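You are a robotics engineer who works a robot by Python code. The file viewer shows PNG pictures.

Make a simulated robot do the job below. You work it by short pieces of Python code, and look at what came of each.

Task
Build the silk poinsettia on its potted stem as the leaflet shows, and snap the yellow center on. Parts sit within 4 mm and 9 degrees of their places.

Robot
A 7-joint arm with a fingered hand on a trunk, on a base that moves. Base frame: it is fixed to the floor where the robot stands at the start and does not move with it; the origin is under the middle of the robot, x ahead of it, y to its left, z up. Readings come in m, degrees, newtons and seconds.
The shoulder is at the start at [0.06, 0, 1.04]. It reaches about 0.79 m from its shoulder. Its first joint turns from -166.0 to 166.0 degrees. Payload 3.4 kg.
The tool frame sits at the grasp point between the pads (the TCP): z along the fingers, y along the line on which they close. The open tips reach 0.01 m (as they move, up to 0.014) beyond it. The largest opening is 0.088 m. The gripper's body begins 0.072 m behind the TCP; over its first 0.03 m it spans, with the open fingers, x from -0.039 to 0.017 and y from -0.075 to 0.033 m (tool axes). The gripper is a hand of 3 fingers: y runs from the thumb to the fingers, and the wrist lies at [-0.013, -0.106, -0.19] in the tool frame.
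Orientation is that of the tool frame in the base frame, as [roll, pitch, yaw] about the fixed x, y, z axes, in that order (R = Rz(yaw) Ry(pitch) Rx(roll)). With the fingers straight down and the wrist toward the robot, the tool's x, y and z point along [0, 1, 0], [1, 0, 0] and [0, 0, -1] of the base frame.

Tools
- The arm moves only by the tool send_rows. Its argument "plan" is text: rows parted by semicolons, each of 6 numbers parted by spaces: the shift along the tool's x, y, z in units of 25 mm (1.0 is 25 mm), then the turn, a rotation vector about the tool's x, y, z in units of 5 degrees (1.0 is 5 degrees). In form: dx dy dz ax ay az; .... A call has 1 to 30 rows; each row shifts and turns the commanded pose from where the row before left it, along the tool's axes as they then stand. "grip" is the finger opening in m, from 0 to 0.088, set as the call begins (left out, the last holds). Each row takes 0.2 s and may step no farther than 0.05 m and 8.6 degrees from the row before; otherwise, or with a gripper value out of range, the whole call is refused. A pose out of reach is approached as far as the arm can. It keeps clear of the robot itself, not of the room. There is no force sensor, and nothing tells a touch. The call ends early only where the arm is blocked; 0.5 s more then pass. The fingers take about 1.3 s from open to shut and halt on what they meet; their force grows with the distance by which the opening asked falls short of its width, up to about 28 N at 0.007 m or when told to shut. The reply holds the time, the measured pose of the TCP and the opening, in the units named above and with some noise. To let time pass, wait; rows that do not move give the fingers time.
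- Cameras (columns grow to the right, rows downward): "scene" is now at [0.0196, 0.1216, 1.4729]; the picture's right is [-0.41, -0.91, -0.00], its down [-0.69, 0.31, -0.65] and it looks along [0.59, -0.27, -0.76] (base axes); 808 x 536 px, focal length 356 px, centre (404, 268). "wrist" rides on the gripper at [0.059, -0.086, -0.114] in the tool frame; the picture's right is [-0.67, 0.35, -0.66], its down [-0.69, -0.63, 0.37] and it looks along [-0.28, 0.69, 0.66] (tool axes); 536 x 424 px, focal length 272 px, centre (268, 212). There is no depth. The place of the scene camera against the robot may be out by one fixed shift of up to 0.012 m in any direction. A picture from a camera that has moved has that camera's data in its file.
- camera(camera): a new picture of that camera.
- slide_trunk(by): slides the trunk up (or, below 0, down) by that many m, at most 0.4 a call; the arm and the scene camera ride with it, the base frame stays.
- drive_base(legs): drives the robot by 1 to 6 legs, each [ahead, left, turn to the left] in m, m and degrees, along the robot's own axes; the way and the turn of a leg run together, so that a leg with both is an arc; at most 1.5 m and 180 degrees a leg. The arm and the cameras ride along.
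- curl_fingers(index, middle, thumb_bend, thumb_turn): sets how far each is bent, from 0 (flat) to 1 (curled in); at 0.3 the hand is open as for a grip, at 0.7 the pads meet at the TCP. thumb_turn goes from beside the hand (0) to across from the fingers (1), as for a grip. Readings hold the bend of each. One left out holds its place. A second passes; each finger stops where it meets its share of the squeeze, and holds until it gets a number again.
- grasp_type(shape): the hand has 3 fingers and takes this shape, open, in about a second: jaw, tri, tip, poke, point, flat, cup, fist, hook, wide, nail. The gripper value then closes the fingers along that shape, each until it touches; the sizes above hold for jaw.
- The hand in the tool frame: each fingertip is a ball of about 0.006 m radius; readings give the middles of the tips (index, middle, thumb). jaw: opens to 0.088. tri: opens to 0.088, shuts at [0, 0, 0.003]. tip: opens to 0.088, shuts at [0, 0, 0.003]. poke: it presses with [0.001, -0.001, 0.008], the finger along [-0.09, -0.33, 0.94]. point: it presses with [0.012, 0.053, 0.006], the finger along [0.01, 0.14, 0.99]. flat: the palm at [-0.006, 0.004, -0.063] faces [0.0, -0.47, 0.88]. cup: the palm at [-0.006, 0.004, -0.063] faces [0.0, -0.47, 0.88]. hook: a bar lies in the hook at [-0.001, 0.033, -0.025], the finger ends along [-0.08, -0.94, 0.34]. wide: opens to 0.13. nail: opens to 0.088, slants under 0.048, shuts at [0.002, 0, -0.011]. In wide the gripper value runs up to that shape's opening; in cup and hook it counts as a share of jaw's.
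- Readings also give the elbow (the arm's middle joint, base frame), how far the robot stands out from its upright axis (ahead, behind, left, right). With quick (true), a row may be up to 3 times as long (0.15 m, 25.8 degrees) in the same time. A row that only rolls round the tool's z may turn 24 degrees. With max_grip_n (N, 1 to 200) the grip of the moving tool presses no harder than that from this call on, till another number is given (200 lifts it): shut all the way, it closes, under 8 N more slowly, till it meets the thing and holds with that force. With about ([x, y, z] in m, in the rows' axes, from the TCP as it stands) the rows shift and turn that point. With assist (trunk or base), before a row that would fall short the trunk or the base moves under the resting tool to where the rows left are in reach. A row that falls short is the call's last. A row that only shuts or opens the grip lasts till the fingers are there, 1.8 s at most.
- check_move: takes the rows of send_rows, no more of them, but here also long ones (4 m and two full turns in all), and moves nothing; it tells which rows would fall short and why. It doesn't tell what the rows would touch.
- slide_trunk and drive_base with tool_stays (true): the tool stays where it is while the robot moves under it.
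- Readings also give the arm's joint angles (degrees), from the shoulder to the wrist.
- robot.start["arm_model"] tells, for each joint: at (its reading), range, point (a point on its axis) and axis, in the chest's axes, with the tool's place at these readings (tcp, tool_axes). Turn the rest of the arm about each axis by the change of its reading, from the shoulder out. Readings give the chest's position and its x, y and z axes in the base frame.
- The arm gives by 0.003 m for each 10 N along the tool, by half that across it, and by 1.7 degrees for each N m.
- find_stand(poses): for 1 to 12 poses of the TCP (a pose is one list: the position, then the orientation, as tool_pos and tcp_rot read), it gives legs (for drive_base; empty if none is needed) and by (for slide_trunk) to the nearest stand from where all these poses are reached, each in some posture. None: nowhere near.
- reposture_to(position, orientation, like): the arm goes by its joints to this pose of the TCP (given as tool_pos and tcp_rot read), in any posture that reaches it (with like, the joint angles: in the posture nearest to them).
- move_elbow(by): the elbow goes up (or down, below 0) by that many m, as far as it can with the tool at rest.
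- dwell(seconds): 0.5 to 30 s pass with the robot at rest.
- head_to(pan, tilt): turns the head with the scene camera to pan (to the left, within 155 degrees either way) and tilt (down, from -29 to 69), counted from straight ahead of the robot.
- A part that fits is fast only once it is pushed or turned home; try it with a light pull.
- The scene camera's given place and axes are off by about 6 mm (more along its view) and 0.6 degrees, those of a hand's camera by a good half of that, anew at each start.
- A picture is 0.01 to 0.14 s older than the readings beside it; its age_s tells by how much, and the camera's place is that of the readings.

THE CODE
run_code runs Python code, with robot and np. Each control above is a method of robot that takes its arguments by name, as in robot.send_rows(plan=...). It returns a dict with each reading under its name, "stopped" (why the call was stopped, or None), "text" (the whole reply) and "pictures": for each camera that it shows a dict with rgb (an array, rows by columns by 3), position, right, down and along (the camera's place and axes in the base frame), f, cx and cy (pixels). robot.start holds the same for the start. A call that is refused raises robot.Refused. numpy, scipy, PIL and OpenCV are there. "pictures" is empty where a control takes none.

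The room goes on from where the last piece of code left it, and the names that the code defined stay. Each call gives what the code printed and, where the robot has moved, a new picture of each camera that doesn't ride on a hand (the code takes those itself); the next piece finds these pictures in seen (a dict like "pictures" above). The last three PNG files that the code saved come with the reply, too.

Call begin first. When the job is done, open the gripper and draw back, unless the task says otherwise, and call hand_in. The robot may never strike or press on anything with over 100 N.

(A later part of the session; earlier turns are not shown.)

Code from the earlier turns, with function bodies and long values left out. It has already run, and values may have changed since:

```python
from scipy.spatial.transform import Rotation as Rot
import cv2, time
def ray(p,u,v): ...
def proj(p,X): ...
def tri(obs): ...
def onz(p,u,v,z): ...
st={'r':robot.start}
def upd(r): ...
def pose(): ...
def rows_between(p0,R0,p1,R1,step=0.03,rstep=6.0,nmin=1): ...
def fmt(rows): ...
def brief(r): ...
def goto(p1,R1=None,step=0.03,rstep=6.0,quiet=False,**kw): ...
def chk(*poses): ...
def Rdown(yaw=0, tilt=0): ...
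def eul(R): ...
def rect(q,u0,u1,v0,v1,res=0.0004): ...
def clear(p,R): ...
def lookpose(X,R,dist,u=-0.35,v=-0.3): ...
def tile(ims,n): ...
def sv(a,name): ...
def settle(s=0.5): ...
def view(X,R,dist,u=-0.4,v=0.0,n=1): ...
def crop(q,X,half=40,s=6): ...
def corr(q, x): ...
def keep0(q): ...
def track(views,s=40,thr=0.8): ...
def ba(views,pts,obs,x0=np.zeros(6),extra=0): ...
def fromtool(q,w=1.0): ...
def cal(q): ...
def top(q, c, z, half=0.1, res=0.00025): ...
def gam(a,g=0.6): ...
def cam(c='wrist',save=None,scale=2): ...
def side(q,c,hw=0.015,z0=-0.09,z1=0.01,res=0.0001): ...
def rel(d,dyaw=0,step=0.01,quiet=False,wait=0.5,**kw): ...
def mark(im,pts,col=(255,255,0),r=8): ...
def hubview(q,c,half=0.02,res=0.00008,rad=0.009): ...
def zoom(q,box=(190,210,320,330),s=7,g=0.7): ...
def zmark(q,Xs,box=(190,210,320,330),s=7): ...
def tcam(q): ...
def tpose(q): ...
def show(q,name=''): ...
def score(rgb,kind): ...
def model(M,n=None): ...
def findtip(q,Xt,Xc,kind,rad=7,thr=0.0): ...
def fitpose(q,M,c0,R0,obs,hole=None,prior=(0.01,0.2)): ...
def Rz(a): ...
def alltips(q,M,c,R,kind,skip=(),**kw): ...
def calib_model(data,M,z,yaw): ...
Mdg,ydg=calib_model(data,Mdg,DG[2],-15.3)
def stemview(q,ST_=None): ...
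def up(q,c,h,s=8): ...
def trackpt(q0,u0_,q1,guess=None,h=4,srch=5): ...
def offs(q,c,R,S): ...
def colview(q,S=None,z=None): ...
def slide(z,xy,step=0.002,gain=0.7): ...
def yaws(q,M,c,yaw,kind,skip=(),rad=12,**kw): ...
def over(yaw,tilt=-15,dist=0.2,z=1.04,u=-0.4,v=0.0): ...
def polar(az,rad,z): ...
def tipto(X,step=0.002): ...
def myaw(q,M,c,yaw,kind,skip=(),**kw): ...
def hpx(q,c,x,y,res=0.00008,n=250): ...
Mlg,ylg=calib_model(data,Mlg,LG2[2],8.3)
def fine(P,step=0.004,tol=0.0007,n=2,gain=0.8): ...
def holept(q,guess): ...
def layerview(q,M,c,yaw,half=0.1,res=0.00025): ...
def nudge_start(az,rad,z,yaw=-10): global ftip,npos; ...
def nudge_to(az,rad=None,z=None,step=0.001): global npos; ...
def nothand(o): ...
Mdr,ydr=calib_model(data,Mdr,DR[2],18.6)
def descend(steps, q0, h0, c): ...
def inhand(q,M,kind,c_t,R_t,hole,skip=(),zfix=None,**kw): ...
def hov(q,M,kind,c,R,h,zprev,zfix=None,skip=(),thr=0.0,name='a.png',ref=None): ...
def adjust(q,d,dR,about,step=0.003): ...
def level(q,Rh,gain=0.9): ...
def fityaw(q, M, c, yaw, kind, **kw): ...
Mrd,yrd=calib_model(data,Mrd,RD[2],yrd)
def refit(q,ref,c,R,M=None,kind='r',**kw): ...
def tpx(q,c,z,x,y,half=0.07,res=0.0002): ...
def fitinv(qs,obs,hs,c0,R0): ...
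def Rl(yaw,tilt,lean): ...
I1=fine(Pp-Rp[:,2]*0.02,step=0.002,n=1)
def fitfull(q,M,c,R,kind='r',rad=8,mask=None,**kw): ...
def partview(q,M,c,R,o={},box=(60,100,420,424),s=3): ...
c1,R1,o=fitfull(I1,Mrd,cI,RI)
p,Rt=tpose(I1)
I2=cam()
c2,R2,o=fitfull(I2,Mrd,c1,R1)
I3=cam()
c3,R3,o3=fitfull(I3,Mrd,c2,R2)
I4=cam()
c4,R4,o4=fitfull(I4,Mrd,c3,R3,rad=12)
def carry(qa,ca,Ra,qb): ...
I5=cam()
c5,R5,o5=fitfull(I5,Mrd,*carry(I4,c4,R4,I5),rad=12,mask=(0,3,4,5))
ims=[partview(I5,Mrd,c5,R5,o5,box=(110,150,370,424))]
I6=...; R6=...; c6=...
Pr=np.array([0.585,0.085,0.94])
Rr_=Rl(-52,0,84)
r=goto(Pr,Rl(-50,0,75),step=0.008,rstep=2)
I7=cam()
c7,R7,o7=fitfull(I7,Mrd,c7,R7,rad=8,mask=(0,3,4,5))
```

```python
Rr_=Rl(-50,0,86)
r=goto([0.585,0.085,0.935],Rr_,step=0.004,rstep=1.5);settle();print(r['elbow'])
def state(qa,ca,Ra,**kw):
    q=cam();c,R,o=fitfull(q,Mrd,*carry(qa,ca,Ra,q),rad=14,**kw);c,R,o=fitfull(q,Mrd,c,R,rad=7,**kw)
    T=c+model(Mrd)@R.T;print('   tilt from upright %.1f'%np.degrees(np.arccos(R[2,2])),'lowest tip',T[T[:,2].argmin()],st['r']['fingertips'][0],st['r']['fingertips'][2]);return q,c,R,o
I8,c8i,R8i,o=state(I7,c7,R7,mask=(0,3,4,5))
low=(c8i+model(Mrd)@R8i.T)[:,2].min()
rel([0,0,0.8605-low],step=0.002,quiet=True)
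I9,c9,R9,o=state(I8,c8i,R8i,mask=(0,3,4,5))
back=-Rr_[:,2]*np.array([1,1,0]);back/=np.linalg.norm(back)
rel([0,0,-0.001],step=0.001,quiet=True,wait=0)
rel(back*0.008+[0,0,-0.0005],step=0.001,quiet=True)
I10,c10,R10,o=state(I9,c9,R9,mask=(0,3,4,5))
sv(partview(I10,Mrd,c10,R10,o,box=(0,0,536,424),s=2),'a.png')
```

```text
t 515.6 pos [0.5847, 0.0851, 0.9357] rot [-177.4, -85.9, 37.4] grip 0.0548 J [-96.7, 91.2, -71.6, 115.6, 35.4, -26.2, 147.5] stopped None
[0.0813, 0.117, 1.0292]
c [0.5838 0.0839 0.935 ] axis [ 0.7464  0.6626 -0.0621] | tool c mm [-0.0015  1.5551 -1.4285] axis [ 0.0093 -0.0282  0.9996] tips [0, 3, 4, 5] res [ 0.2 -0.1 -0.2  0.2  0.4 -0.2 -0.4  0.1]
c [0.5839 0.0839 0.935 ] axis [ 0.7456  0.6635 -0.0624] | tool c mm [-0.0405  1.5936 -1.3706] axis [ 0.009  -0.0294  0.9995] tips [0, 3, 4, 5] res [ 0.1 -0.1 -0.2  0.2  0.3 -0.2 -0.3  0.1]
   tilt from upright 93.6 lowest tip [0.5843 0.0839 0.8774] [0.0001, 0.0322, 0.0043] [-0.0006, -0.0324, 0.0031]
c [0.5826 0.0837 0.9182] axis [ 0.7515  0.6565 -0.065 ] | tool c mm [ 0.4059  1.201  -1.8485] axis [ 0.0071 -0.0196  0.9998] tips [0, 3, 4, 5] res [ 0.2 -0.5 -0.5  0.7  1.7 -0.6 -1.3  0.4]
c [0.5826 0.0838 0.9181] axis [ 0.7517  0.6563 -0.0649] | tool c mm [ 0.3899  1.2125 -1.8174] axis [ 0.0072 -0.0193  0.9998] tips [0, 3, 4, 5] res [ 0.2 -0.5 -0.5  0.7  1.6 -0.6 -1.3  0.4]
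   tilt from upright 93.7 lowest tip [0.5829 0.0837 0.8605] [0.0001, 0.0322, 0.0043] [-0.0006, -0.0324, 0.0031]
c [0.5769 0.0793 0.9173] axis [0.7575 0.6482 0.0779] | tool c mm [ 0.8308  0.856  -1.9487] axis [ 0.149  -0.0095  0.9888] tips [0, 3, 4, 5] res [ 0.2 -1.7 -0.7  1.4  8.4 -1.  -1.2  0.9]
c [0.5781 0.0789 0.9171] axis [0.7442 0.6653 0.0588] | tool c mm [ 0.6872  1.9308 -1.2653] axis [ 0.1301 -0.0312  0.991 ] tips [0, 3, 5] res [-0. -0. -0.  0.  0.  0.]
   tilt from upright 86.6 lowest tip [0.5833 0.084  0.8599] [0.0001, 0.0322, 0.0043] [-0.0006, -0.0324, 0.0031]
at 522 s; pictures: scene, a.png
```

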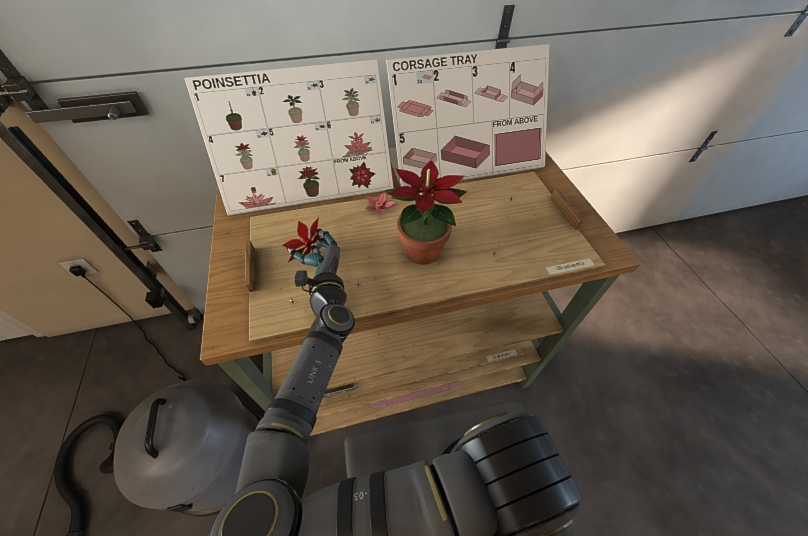

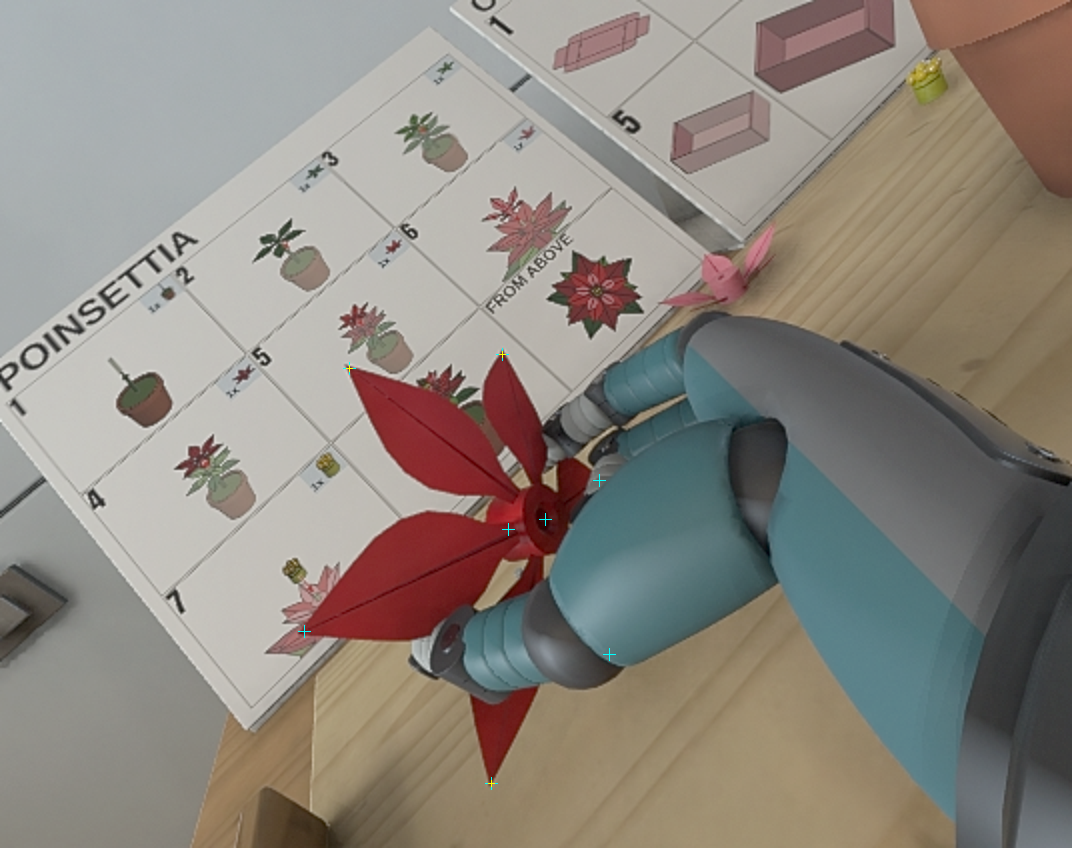

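```python
def arc(t0,t1,L=0.0576,n=4):
    p0,R0=pose();rows=[]
    for i in range(n):
        a,b=np.radians([t0+(t1-t0)*i/n,t0+(t1-t0)*(i+1)/n])
        d=back*L*(np.sin(b)-np.sin(a))+np.array([0,0,L*(np.cos(b)-np.cos(a))]);rows+=rows_between(p0,R0,p0+d,R0,0.001)
    r=upd(robot.send_rows(plan=fmt(rows)));print(r['stopped']);settle()
def rotabout(c,R,q,deg):
    Rt=tpose(q)[1];return c,Rot.from_rotvec(np.radians(deg)*Rt[:,1]).as_matrix()@R
arc(7.3,17)
I11,c11,R11,o=state(I10,*rotabout(c10,R10,I10,9),mask=(0,3,5))
arc(17,27)
I12,c12,R12,o=state(I11,*rotabout(c11,R11,I11,9),mask=(0,3,5))
sv(partview(I12,Mrd,c12,R12,o,box=(0,0,536,424),s=2),'a.png')
```

```text
None
c [0.57   0.0726 0.9167] axis [0.7345 0.6554 0.1758] | tool c mm [ 1.2811  2.2439 -1.6093] axis [ 0.2454 -0.0314  0.9689] tips [0, 3, 5] res [-0. -0. -0.  0.  0.  0.]
c [0.57   0.0726 0.9167] axis [0.7348 0.6552 0.1756] | tool c mm [ 1.2799  2.2427 -1.605 ] axis [ 0.2452 -0.0311  0.969 ] tips [0, 3, 5] res [-0. -0.  0.  0.  0. -0.]
   tilt from upright 79.9 lowest tip [0.5799 0.0825 0.8608] [0.0001, 0.0322, 0.0043] [0.001, -0.0329, 0.0034]
None
c [0.5626 0.0651 0.9122] axis [0.7032 0.6286 0.3322] | tool c mm [ 1.3351  2.471  -1.7861] axis [ 0.3982 -0.0309  0.9168] tips [3, 5] res [-0.  0. -0.  0.]
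c [0.563  0.0653 0.9121] axis [0.6984 0.635  0.3303] | tool c mm [ 1.2906  2.6404 -1.3652] axis [ 0.3963 -0.0389  0.9173] tips [0, 3, 5] res [ 0. -0. -0.  0. -0.  0.]
   tilt from upright 70.7 lowest tip [0.5791 0.0813 0.8592] [0.0001, 0.0322, 0.0043] [0.001, -0.0329, 0.0034]
at 528 s; pictures: scene, a.png
```

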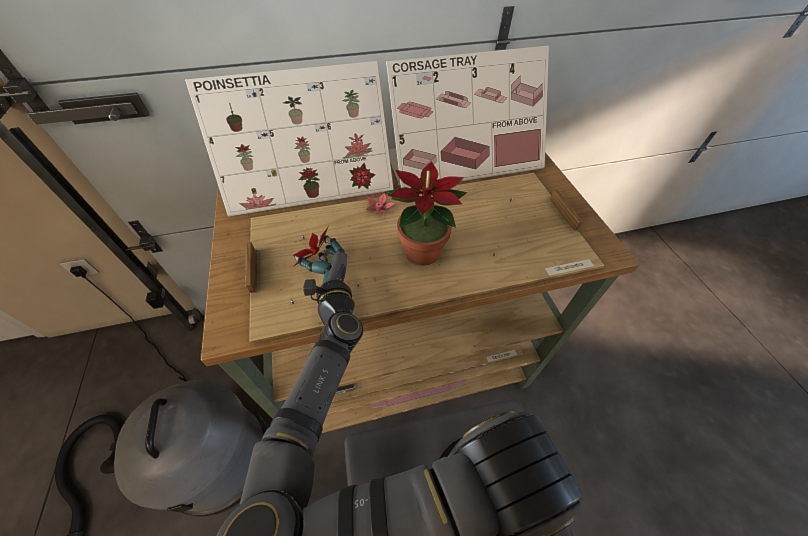

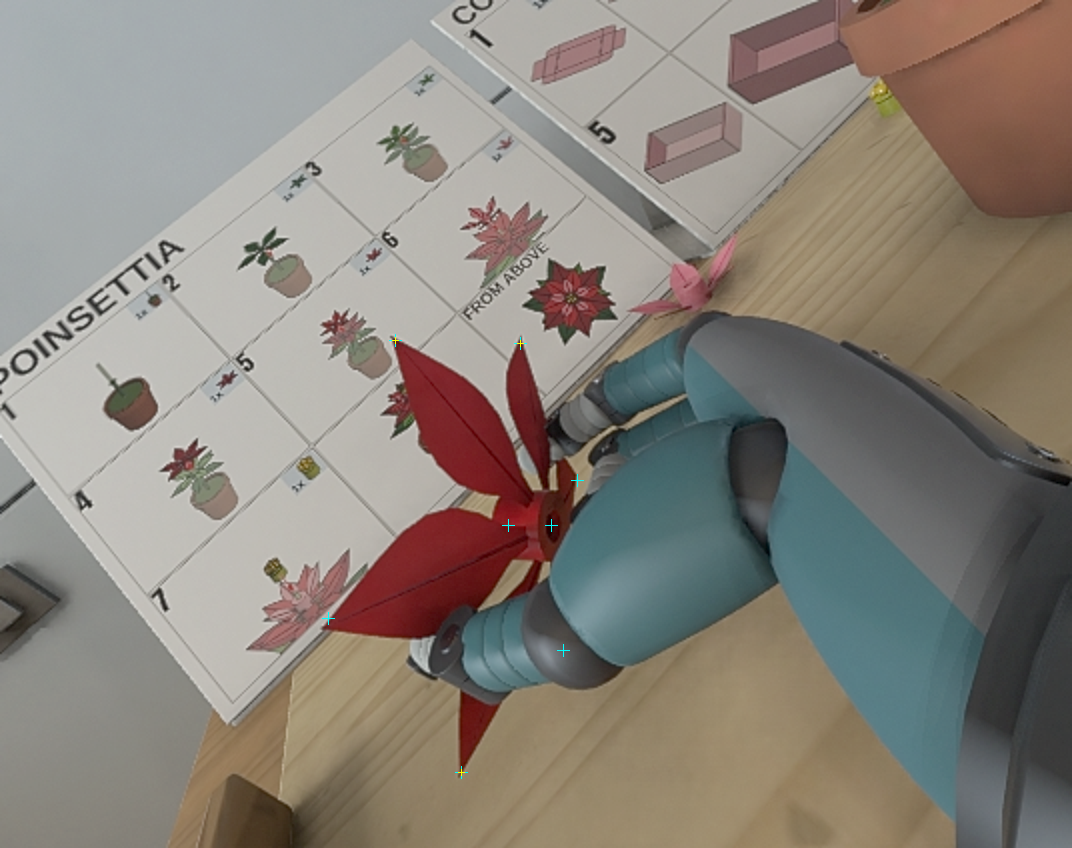

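```python
upd(robot.send_rows(plan='0 0 0 0 0 0',grip=0.0,max_grip_n=1));settle(0.5)
for g in (0.062,0.070,0.078):
    r=upd(robot.send_rows(plan='0 0 0 0 0 0',grip=g));r=settle(0.5);print(r['fingertips'])
J1=cam(save='a.png')
upd(robot.head_to(pan=8,tilt=48));J1s=cam('scene');sv(zoom(J1s,(330,200,530,360),5),'b.png')
```

```text
[[0.0006, 0.0355, 0.0033], [-0.0076, -0.0037, -0.042], [0.0007, -0.0371, 0.0031]]
[[-0.0005, 0.0399, 0.0042], [-0.0084, -0.0037, -0.041], [-0.0001, -0.0414, 0.0031]]
[[0.0, 0.0448, 0.0028], [-0.0074, -0.0029, -0.0402], [0.0003, -0.0451, 0.0025]]
at 534 s; pictures: scene, a.png, b.png
```

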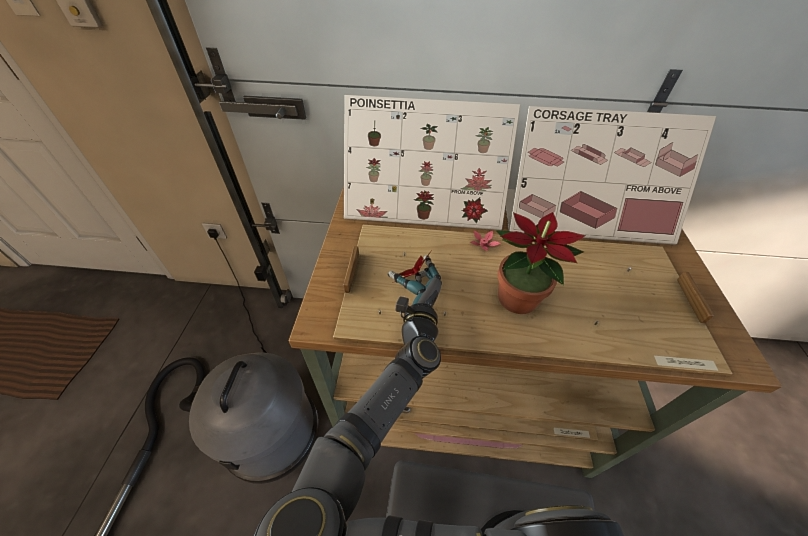

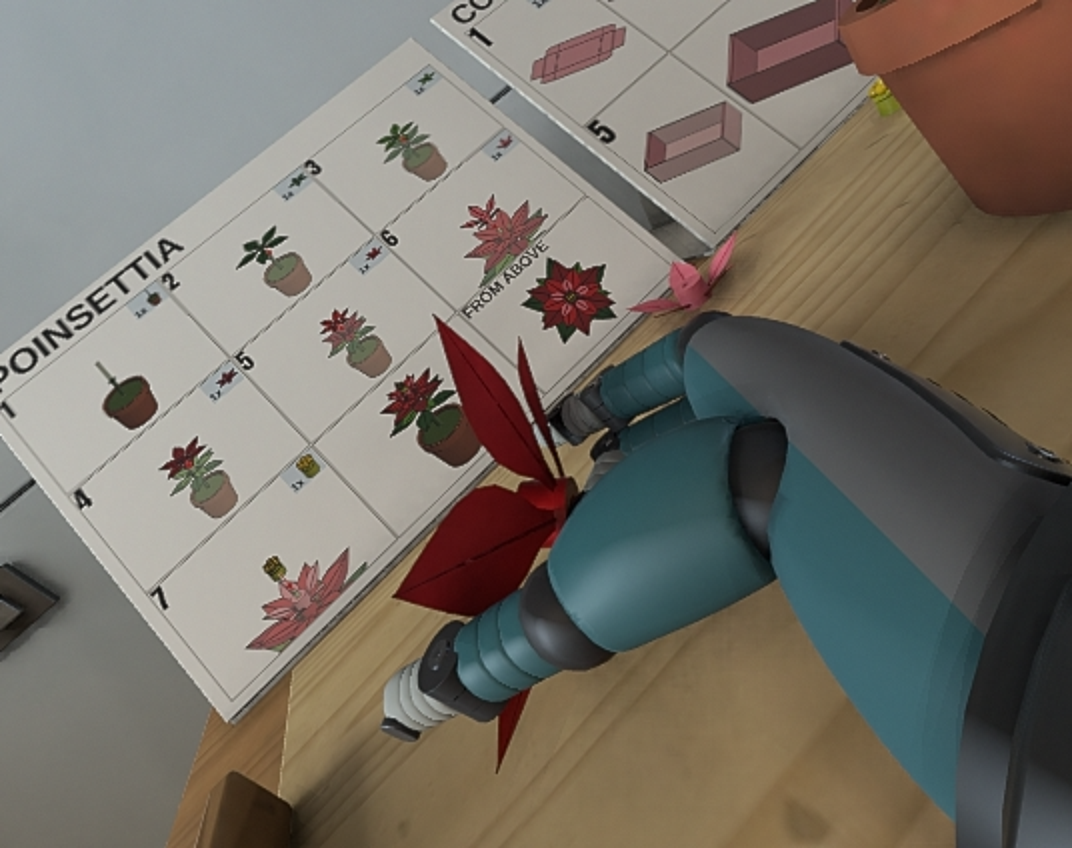

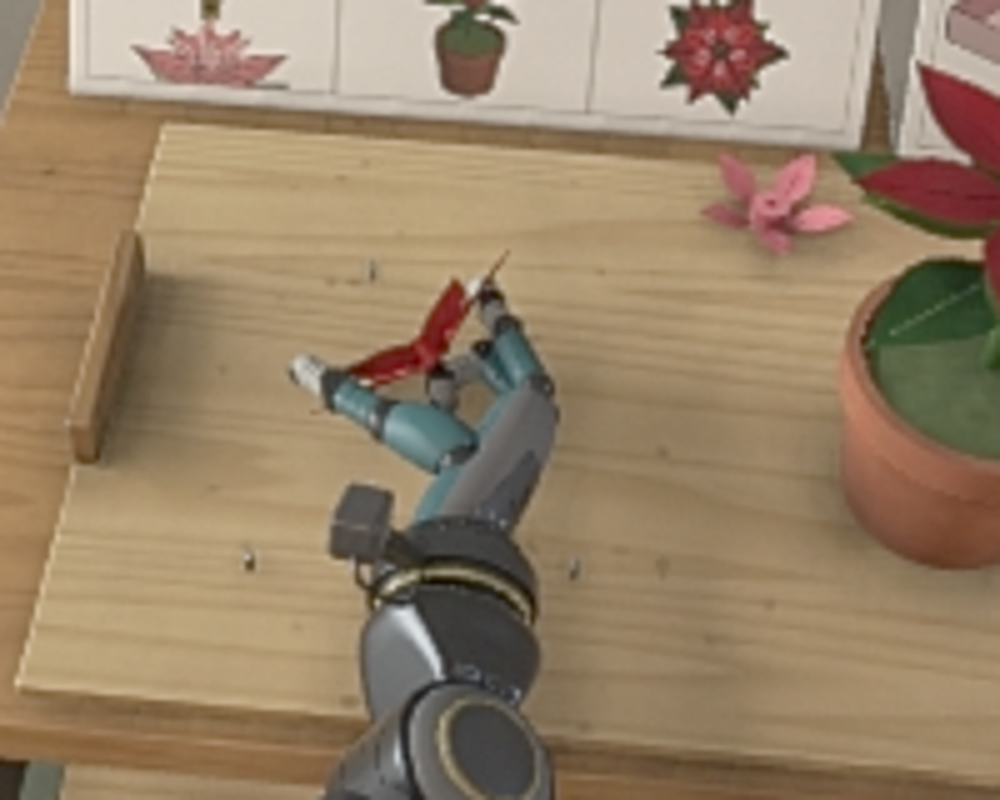

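```python
upd(robot.send_rows(plan='0 0 0 0 0 0',grip=0.088))
ims=[]
for i in range(3):
    rel(back*0.025+[0,0,0.001],step=0.002,quiet=True);q=cam();s=cam('scene');ims+=[q['rgb'],cv2.resize(s['rgb'][220:360,330:507],(536,424),interpolation=cv2.INTER_CUBIC)]
brief(st['r'])
sv(tile(ims[0::2]+ims[1::2],3),'a.png')
```

```text
t 550.7 pos [0.5042, 0.0214, 0.9124] rot [-178.9, -85.8, 38.9] grip 0.0771 J [-105.6, 88.5, -60.9, 136.3, 41.5, -40.1, 148.9] stopped None
at 551 s; pictures: scene, a.png
```

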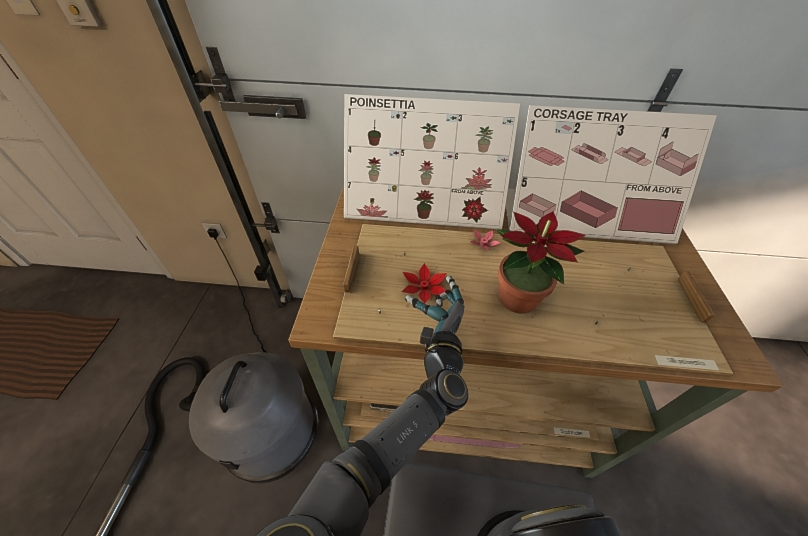

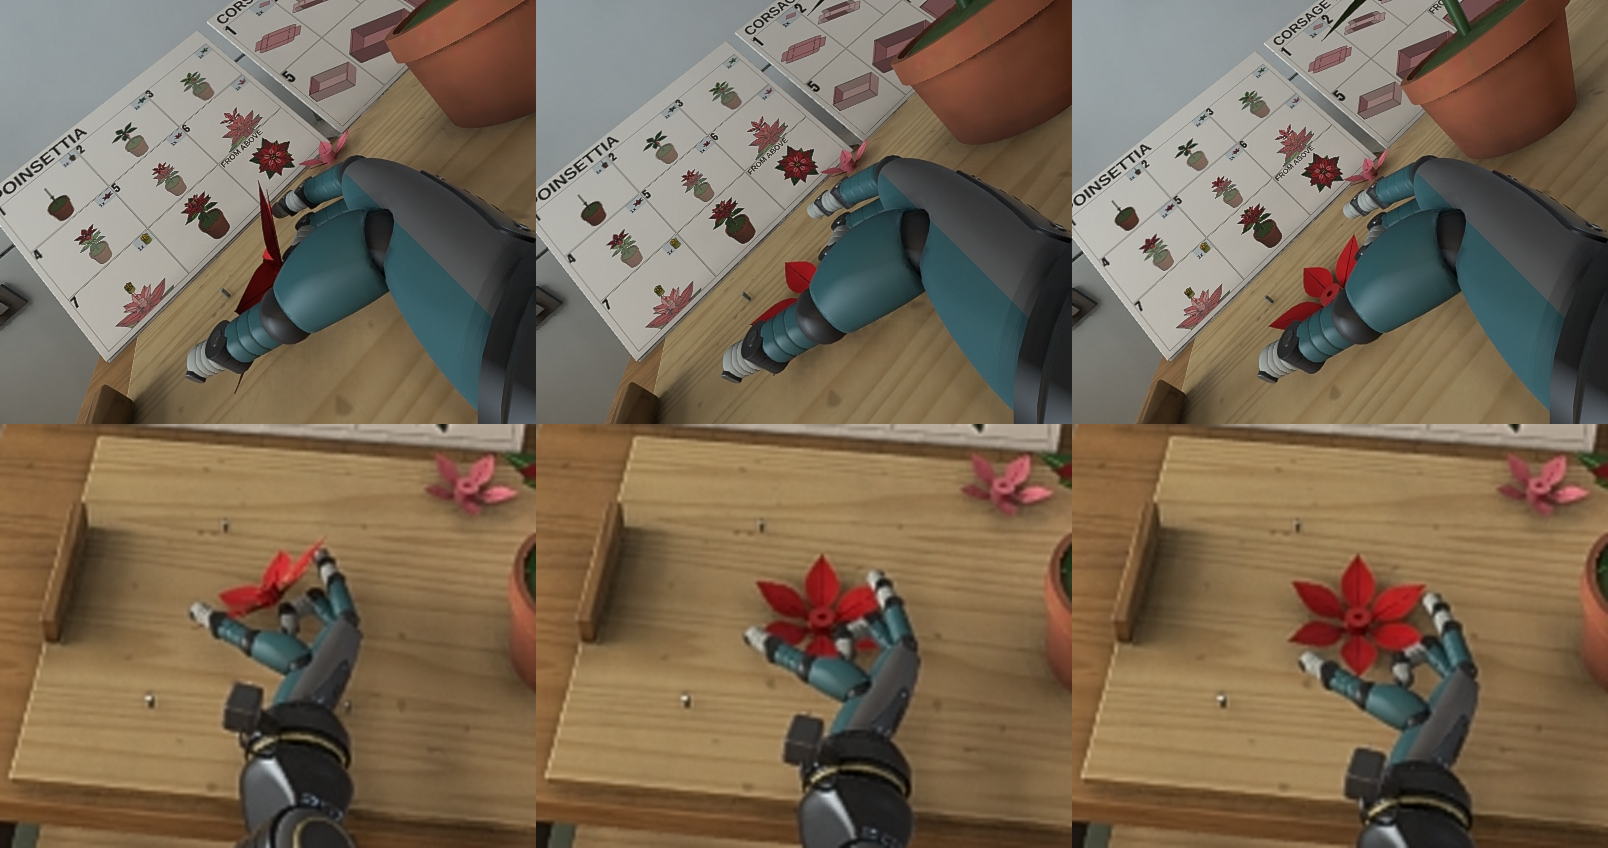

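```python
rel([0,0.0,0.02],step=0.004,quiet=True,wait=0)
goto([0.53,0.07,0.98],step=0.008,quiet=True)
r=goto([0.53,0.07,0.985],Rl(-40,0,45),step=0.008,rstep=2.5);print(r['elbow'])
r=goto([0.51,0.05,0.985],Rdown(-25,0),step=0.008,rstep=2.5);settle();print(r['elbow'])
E0=cam(save='a.png')
```

```text
t 560.9 pos [0.531, 0.0683, 0.9857] rot [-179.8, -45.2, 49.6] grip 0.0771 J [-99.9, 30.3, -76.7, 123.1, -29.2, -0.8, 124.8] stopped None
[0.0897, -0.0038, 1.2658]
t 565.6 pos [0.5111, 0.0517, 0.9843] rot [-179.8, -0.1, 65.4] grip 0.0771 J [-70.4, 21.9, -42.7, 99.3, -22.2, 45.2, 70.3] stopped None
[0.1401, -0.039, 1.2772]
at 566 s; pictures: scene, a.png
```

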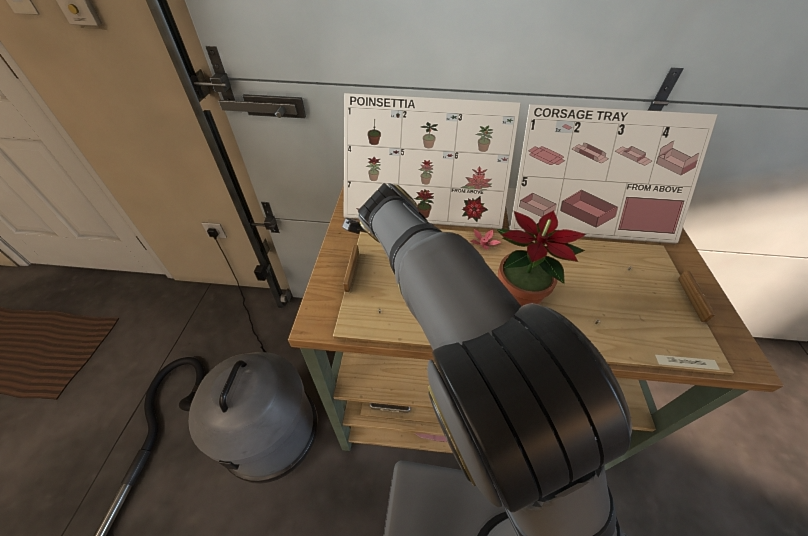

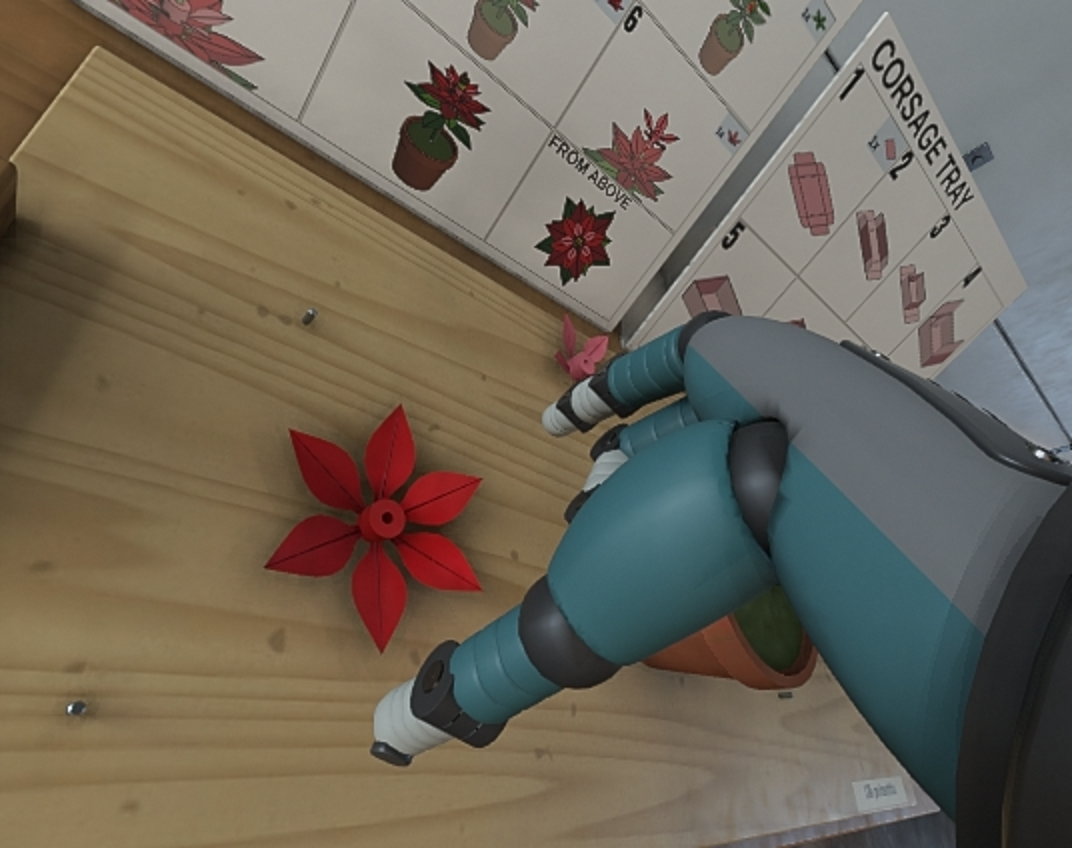

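```python
print(Mrd)
q=cam('wrist','a.png')
print(pose())
```

```text
{'n': 6, 'r': np.float64(0.05749361184058764), 'dz': np.float64(0.003931679744478611)}
(array([0.5103, 0.0499, 0.9846]), array([[ 0.4147,  0.91  , -0.0009],
       [ 0.91  , -0.4147,  0.0023],
       [ 0.0017, -0.0017, -1.    ]]))
at 568 s; pictures: a.png
```

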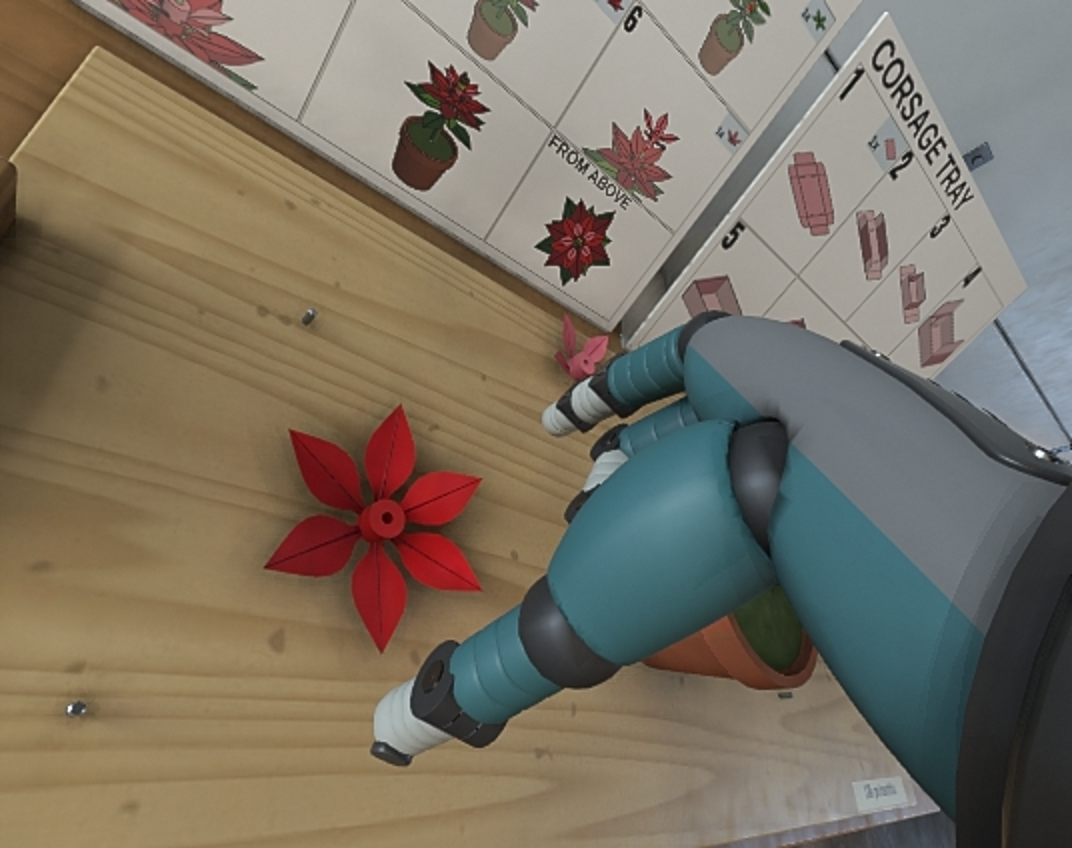

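```python
E0=q
c0=onz(q,193.5,259,0.8735);print(c0)
for u in [(200.5,202),(145,215),(132,284),(191.5,327),(241,295),(241,239)]:
    X=onz(q,*u,0.8774);d=X-c0;print(np.degrees(np.arctan2(d[1],d[0])).round(1),np.linalg.norm(d[:2]).round(4))
```

```text
[0.5504 0.0339 0.8735]
5.7 0.058
65.9 0.057
126.4 0.0573
-172.5 0.0577
-113.0 0.0579
-53.3 0.0585
at 568 s; pictures: none, as the robot has not moved
```

```python
print(Mdr,Mlg,Mdg)
y0,c0=fityaw(q,Mrd,c0,6.5,'r');print(c0)
Rg=Rdown(y0-30,0)
goto([c0[0],c0[1],0.984],Rg,step=0.008,rstep=2.0,grip=0.08)
rel([0,0,-0.065],step=0.008)
q=cam();show(q);print(st['r']['fingertips'])
p,Rt=tpose(q);F=[p+Rt@np.array(f) for f in st['r']['fingertips']];print(F)
y1,c1=fityaw(q,Mrd,c0,y0,'r');print(c1)
sv(partview(q,Mrd,c1,Rz(y1)),'a.png')
```

```text
{'n': 6, 'r': np.float64(0.07751362830282113), 'dz': np.float64(0.0009385709805699192)} {'n': 5, 'r': np.float64(0.06935937065509372), 'dz': np.float64(-0.004823530342566924)} {'n': 5, 'r': np.float64(0.08788836095462324), 'dz': np.float64(-0.009387316890503488)}
yaw 6.4 centre off [ 0.1 -0.4] tips [0, 1, 2, 3] res [ 0.3 -0.1  0.1  0.3 -0.1  0.1 -0.3 -0.1]
[0.5505 0.0335 0.8735]
t 571.9 pos [0.5498, 0.034, 0.9833] rot [-179.7, 0.0, 66.0] grip 0.0773 J [-60.9, 27.0, -39.6, 92.2, -16.5, 43.7, 61.7] stopped None
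t 574.7 pos [0.5505, 0.0344, 0.9203] rot [-179.8, 0.2, 66.0] grip 0.0773 J [-60.4, 33.4, -38.9, 96.9, -16.2, 34.3, 66.2] stopped None
 fused [0.5504 0.0348 0.9203] [-179.8497    0.1699   65.9999] read [0.5505 0.0344 0.9203] cam-read mm [-0.2231  0.8812  0.0844]
[[-0.0009, 0.045, 0.0034], [-0.0074, -0.0029, -0.0402], [0.0, -0.047, 0.0012]]
[array([0.5911, 0.0157, 0.9168]), array([0.5449, 0.0293, 0.9606]), array([0.5074, 0.054 , 0.9193])]
yaw 6.3 centre off [0.7 0.7] tips [0, 1, 2, 3] res [-0.2  0.  -0.3 -0.2  0.2 -0.2  0.3  0.3]
[0.5511 0.0343 0.8735]
at 575 s; pictures: scene, a.png
```

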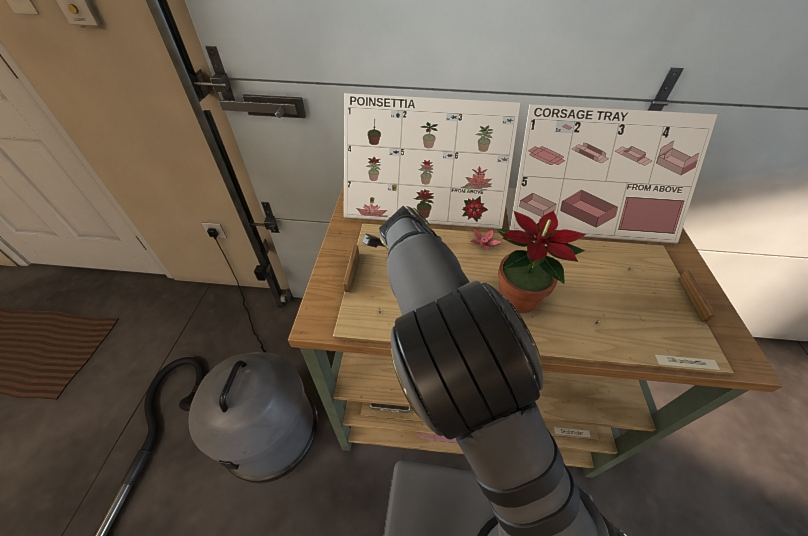

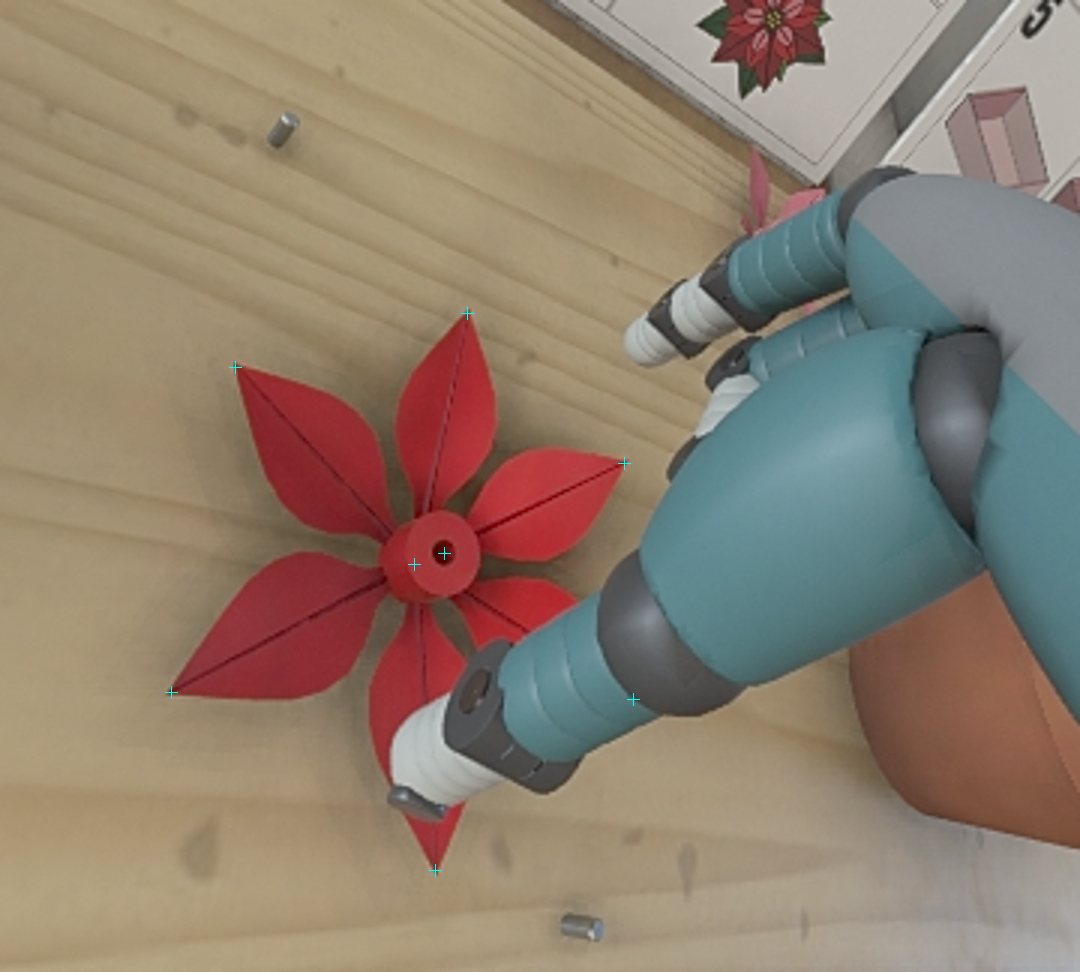

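```python
rel([c1[0]-p[0],c1[1]-p[1],-0.02],step=0.005)
q=cam();p,Rt=tpose(q);show(q)
rel([0,0,0.873-p[2]],step=0.004)
q=cam();show(q)
y1,c1=fityaw(q,Mrd,c1,y1,'r');print(c1)
p,Rt=tpose(q);print('hub in tool',Rt.T@(c1-p)*1000)
sv(partview(q,Mrd,c1,Rz(y1)),'a.png')
```

```text
t 576.5 pos [0.5516, 0.0355, 0.8994] rot [-179.8, 0.2, 66.0] grip 0.0773 J [-59.8, 36.1, -38.3, 97.2, -15.7, 31.8, 67.3] stopped None
 fused [0.5514 0.0356 0.8994] [-179.8175    0.1358   65.9835] read [0.5516 0.0355 0.8994] cam-read mm [-0.3355  0.2258  0.0188]
t 578.8 pos [0.5518, 0.0337, 0.873] rot [-179.8, 0.2, 66.0] grip 0.0773 J [-59.6, 39.5, -38.0, 98.1, -15.3, 28.2, 69.1] stopped None
 fused [0.5513 0.0341 0.8734] [-179.7975    0.181    65.9895] read [0.5518 0.0337 0.873 ] cam-read mm [-1.062   0.7059  0.7546]
yaw 6.3 centre off [ 0.  -0.5] tips [0, 1, 2, 3, 4] res [-0.6 -0.1 -0.5 -0.4  0.2 -0.4  0.5  0.4  0.3  0.7]
[0.5512 0.0338 0.8735]
hub in tool [-0.2929  0.0377 -0.1219]
at 579 s; pictures: scene, a.png
```

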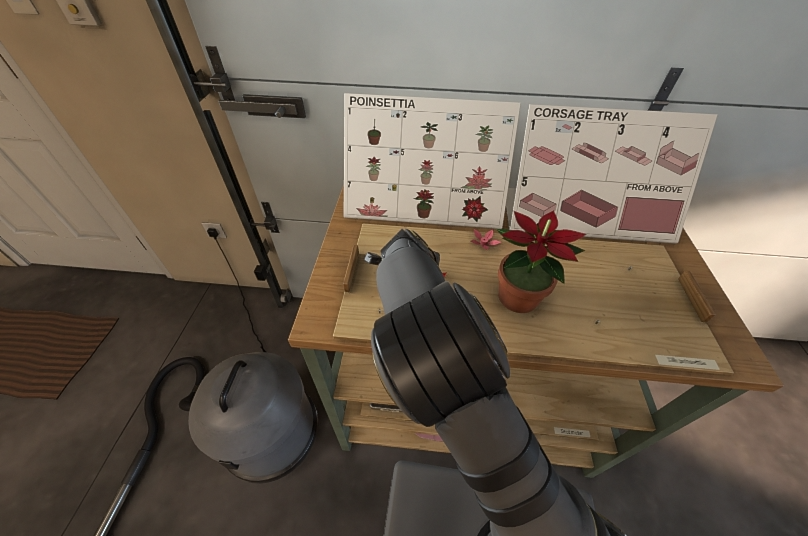

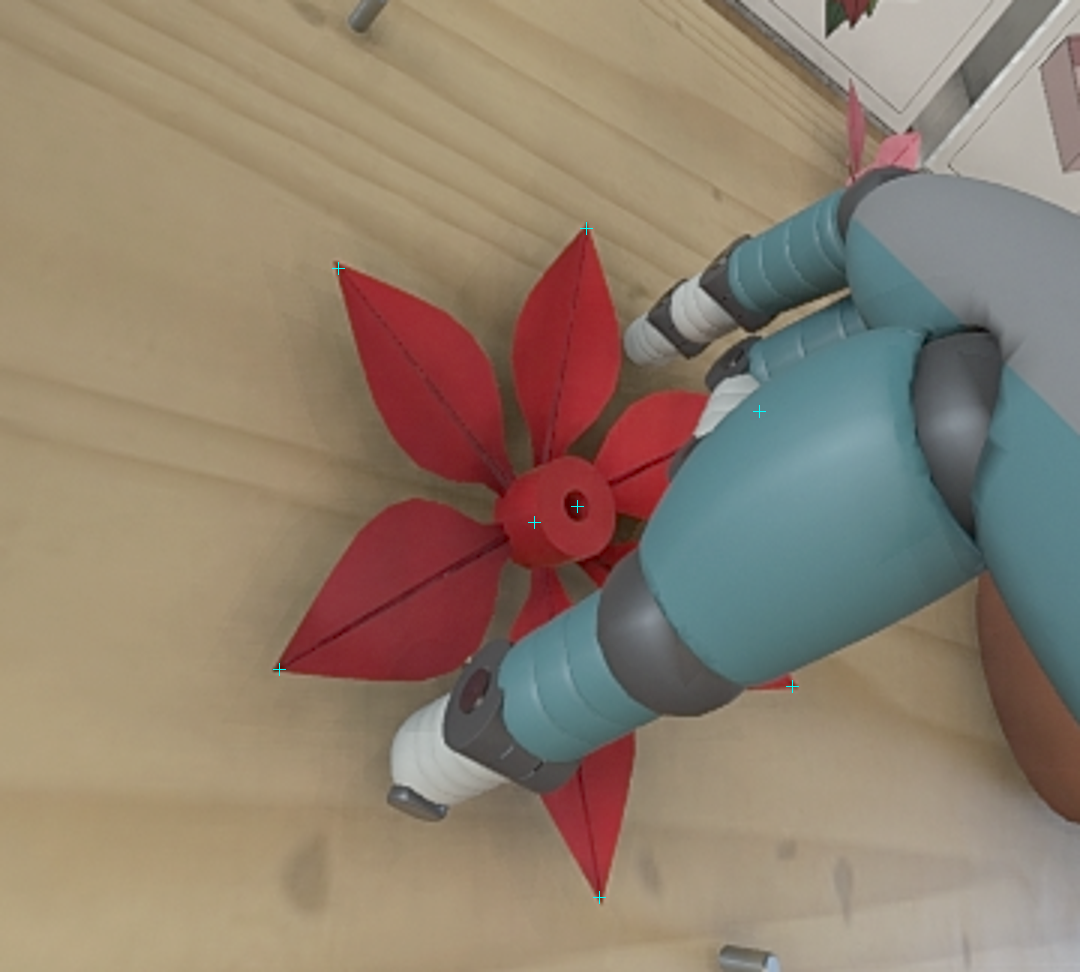

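```python
rel([-0.0007,0.0003,-0.0028],step=0.002)
qa=cam();show(qa)
r=upd(robot.send_rows(plan='0 0 0 0 0 0',grip=0.0,max_grip_n=2));r=settle(1.0);brief(r);print(r['fingertips'])
r=settle(1.0);brief(r);print(r['fingertips'])
qb=cam();show(qb)
p,Rt=tpose(qb);ct=Rt.T@(c1-p);Rt_=Rt.T@Rz(y1)
ch,Rh,hh,o=refit(qb,(qa,proj(qa,c1)),ct,Rt_,Mrd)
sv(partview(tcam(qb),Mrd,ch,Rh,o),'a.png')
```

```text
t 580.2 pos [0.5513, 0.0343, 0.8696] rot [-179.8, 0.2, 66.0] grip 0.0773 J [-59.6, 39.9, -37.9, 98.1, -15.2, 27.8, 69.4] stopped None
 fused [0.551  0.0353 0.8703] [-179.8437    0.1663   65.9996] read [0.5513 0.0343 0.8696] cam-read mm [-0.6398  2.0033  1.3593]
t 582.9 pos [0.5513, 0.0344, 0.8695] rot [-179.8, 0.2, 66.0] grip 0.0525 J [-59.6, 40.0, -37.9, 98.1, -15.2, 27.8, 69.4] stopped None
[[0.0003, 0.0315, 0.0033], [-0.0084, -0.0029, -0.0432], [0.0002, -0.0362, 0.0007]]
t 583.9 pos [0.5513, 0.0344, 0.8695] rot [-179.8, 0.2, 66.0] grip 0.0525 J [-59.6, 40.0, -37.9, 98.1, -15.2, 27.8, 69.4] stopped None
[[0.0003, 0.0315, 0.0033], [-0.0084, -0.0029, -0.0432], [0.0002, -0.0362, 0.0007]]
 fused [0.551  0.0354 0.8702] [-179.8458    0.1658   66.0004] read [0.5513 0.0344 0.8695] cam-read mm [-0.6286  2.0033  1.3645]
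hub top (tool) mm [ 0.5762 -1.1764 -5.303 ] tilt [ 1.752  -1.0117] bottom [ 0.1786 -0.9468  7.6889] tips [0, 1, 2, 3] res [ 1.3  0.   0.4  0.9  0.1  0.   0.5  0.8 -0.7 -0.6]
hub top (tool) mm [ 0.6125 -1.2215 -5.3695] tilt [ 1.8281 -1.026 ] bottom [ 0.1977 -0.9887  7.6218] tips [0, 1, 2, 3] res [ 1.3  0.   0.4  0.9  0.1 -0.   0.4  0.8 -0.7 -0.6]
hole [256.8773 267.3902] 0.98 [[0.0003, 0.0315, 0.0033], [-0.0084, -0.0029, -0.0432], [0.0002, -0.0362, 0.0007]]
at 584 s; pictures: scene, a.png
```

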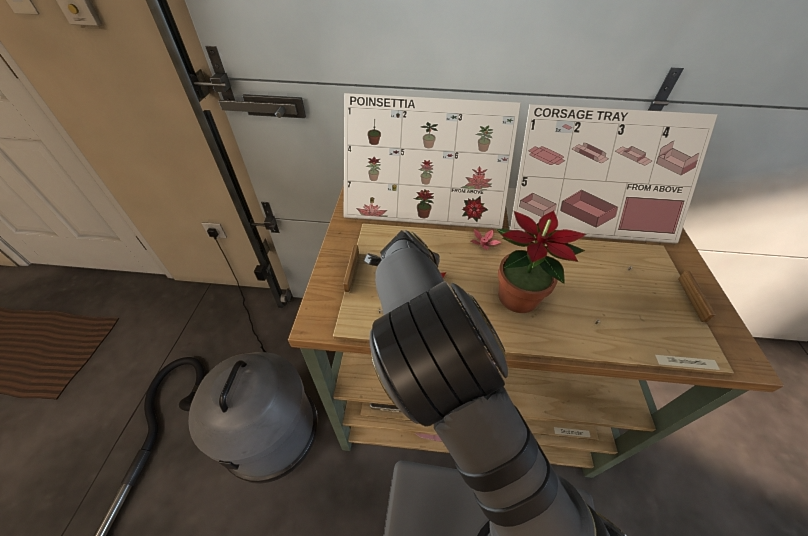

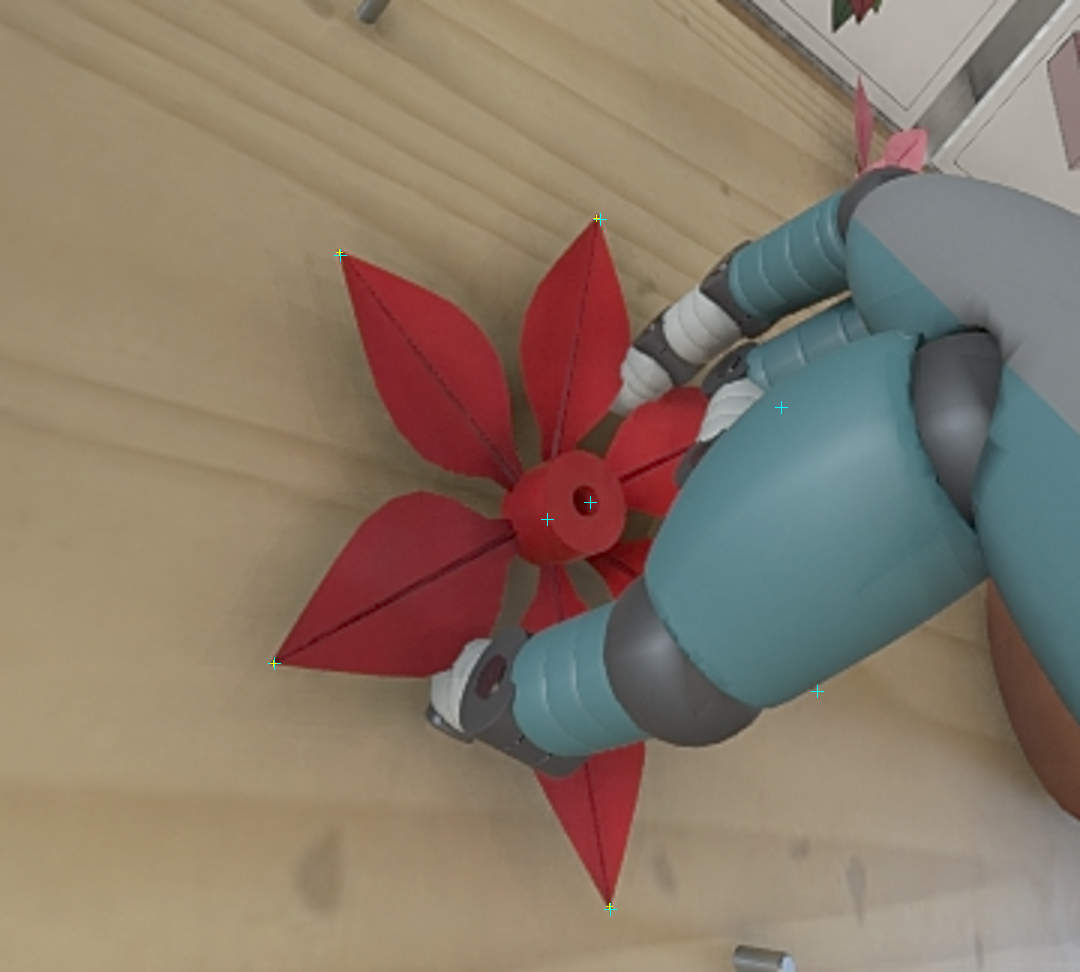

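```python
rel([0,0,0.008],step=0.002,wait=1.5)
q1=cam();show(q1)
href=np.array([255.3,266.9])
ch,Rh,hh,o=refit(q1,(qb,href),ch,Rh,Mrd)
rel([0,0,0.008],step=0.003,wait=2.5)
q2=cam();show(q2)
ch,Rh,hh,o=refit(q2,(qb,href),ch,Rh,Mrd)
sv(tile([partview(tcam(q2),Mrd,ch,Rh,o),mark(zoom(q2,(230,245,280,295),14,0.55),[(hh-[230,245])*14])],2),'a.png')
```

```text
t 586.6 pos [0.551, 0.0356, 0.8769] rot [-179.8, 0.2, 66.0] grip 0.0525 J [-59.8, 38.8, -38.1, 98.1, -15.4, 28.9, 68.8] stopped None
 fused [0.5508 0.0351 0.8775] [-179.8252    0.1773   65.9609] read [0.551  0.0356 0.8769] cam-read mm [-0.3445 -0.9776  1.1284]
hub top (tool) mm [ 1.0961 -1.3144 -4.8999] tilt [ 0.7038 -0.1501] bottom [ 0.9364 -1.2803  8.0991] tips [0, 1, 2, 3] res [-0.2 -0.1 -0.3 -0.1  0.2 -0.1 -0.2 -0.1  0.2  0.1]
hub top (tool) mm [ 1.0855 -1.3045 -4.874 ] tilt [ 0.7507 -0.1357] bottom [ 0.9151 -1.2737  8.1249] tips [0, 1, 2, 3] res [-0.2 -0.2 -0.3 -0.1  0.2 -0.2 -0.2 -0.   0.2  0.2]
hole [255.3 266.9] 1.0 [[0.0003, 0.0315, 0.0033], [-0.0084, -0.0029, -0.0432], [0.0002, -0.0362, 0.0007]]
t 590.1 pos [0.5503, 0.0341, 0.8865] rot [-179.8, 0.2, 66.0] grip 0.0525 J [-60.0, 37.7, -38.3, 98.0, -15.6, 29.8, 68.3] stopped None
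 fused [0.5502 0.034  0.886 ] [-179.7996    0.1737   66.0078] read [0.5503 0.0341 0.8865] cam-read mm [-0.2857 -0.238  -1.0543]
hub top (tool) mm [ 1.1633 -1.403  -5.0219] tilt [ 0.6917 -0.0761] bottom [ 1.0064 -1.3857  7.9772] tips [0, 1, 2, 3] res [-0.2 -0.1 -0.2 -0.1  0.1 -0.1 -0.2 -0.   0.2  0.1]
hub top (tool) mm [ 1.1294 -1.367  -4.962 ] tilt [ 0.6893 -0.0283] bottom [ 0.973  -1.3606  8.037 ] tips [0, 1, 2, 3] res [-0.3 -0.2 -0.2 -0.1  0.1 -0.1 -0.2 -0.1  0.2  0.2]
hole [255.3 266.9] 0.99 [[0.0003, 0.0315, 0.0033], [-0.0084, -0.0029, -0.0432], [0.0002, -0.0362, 0.0007]]
at 590 s; pictures: scene
```

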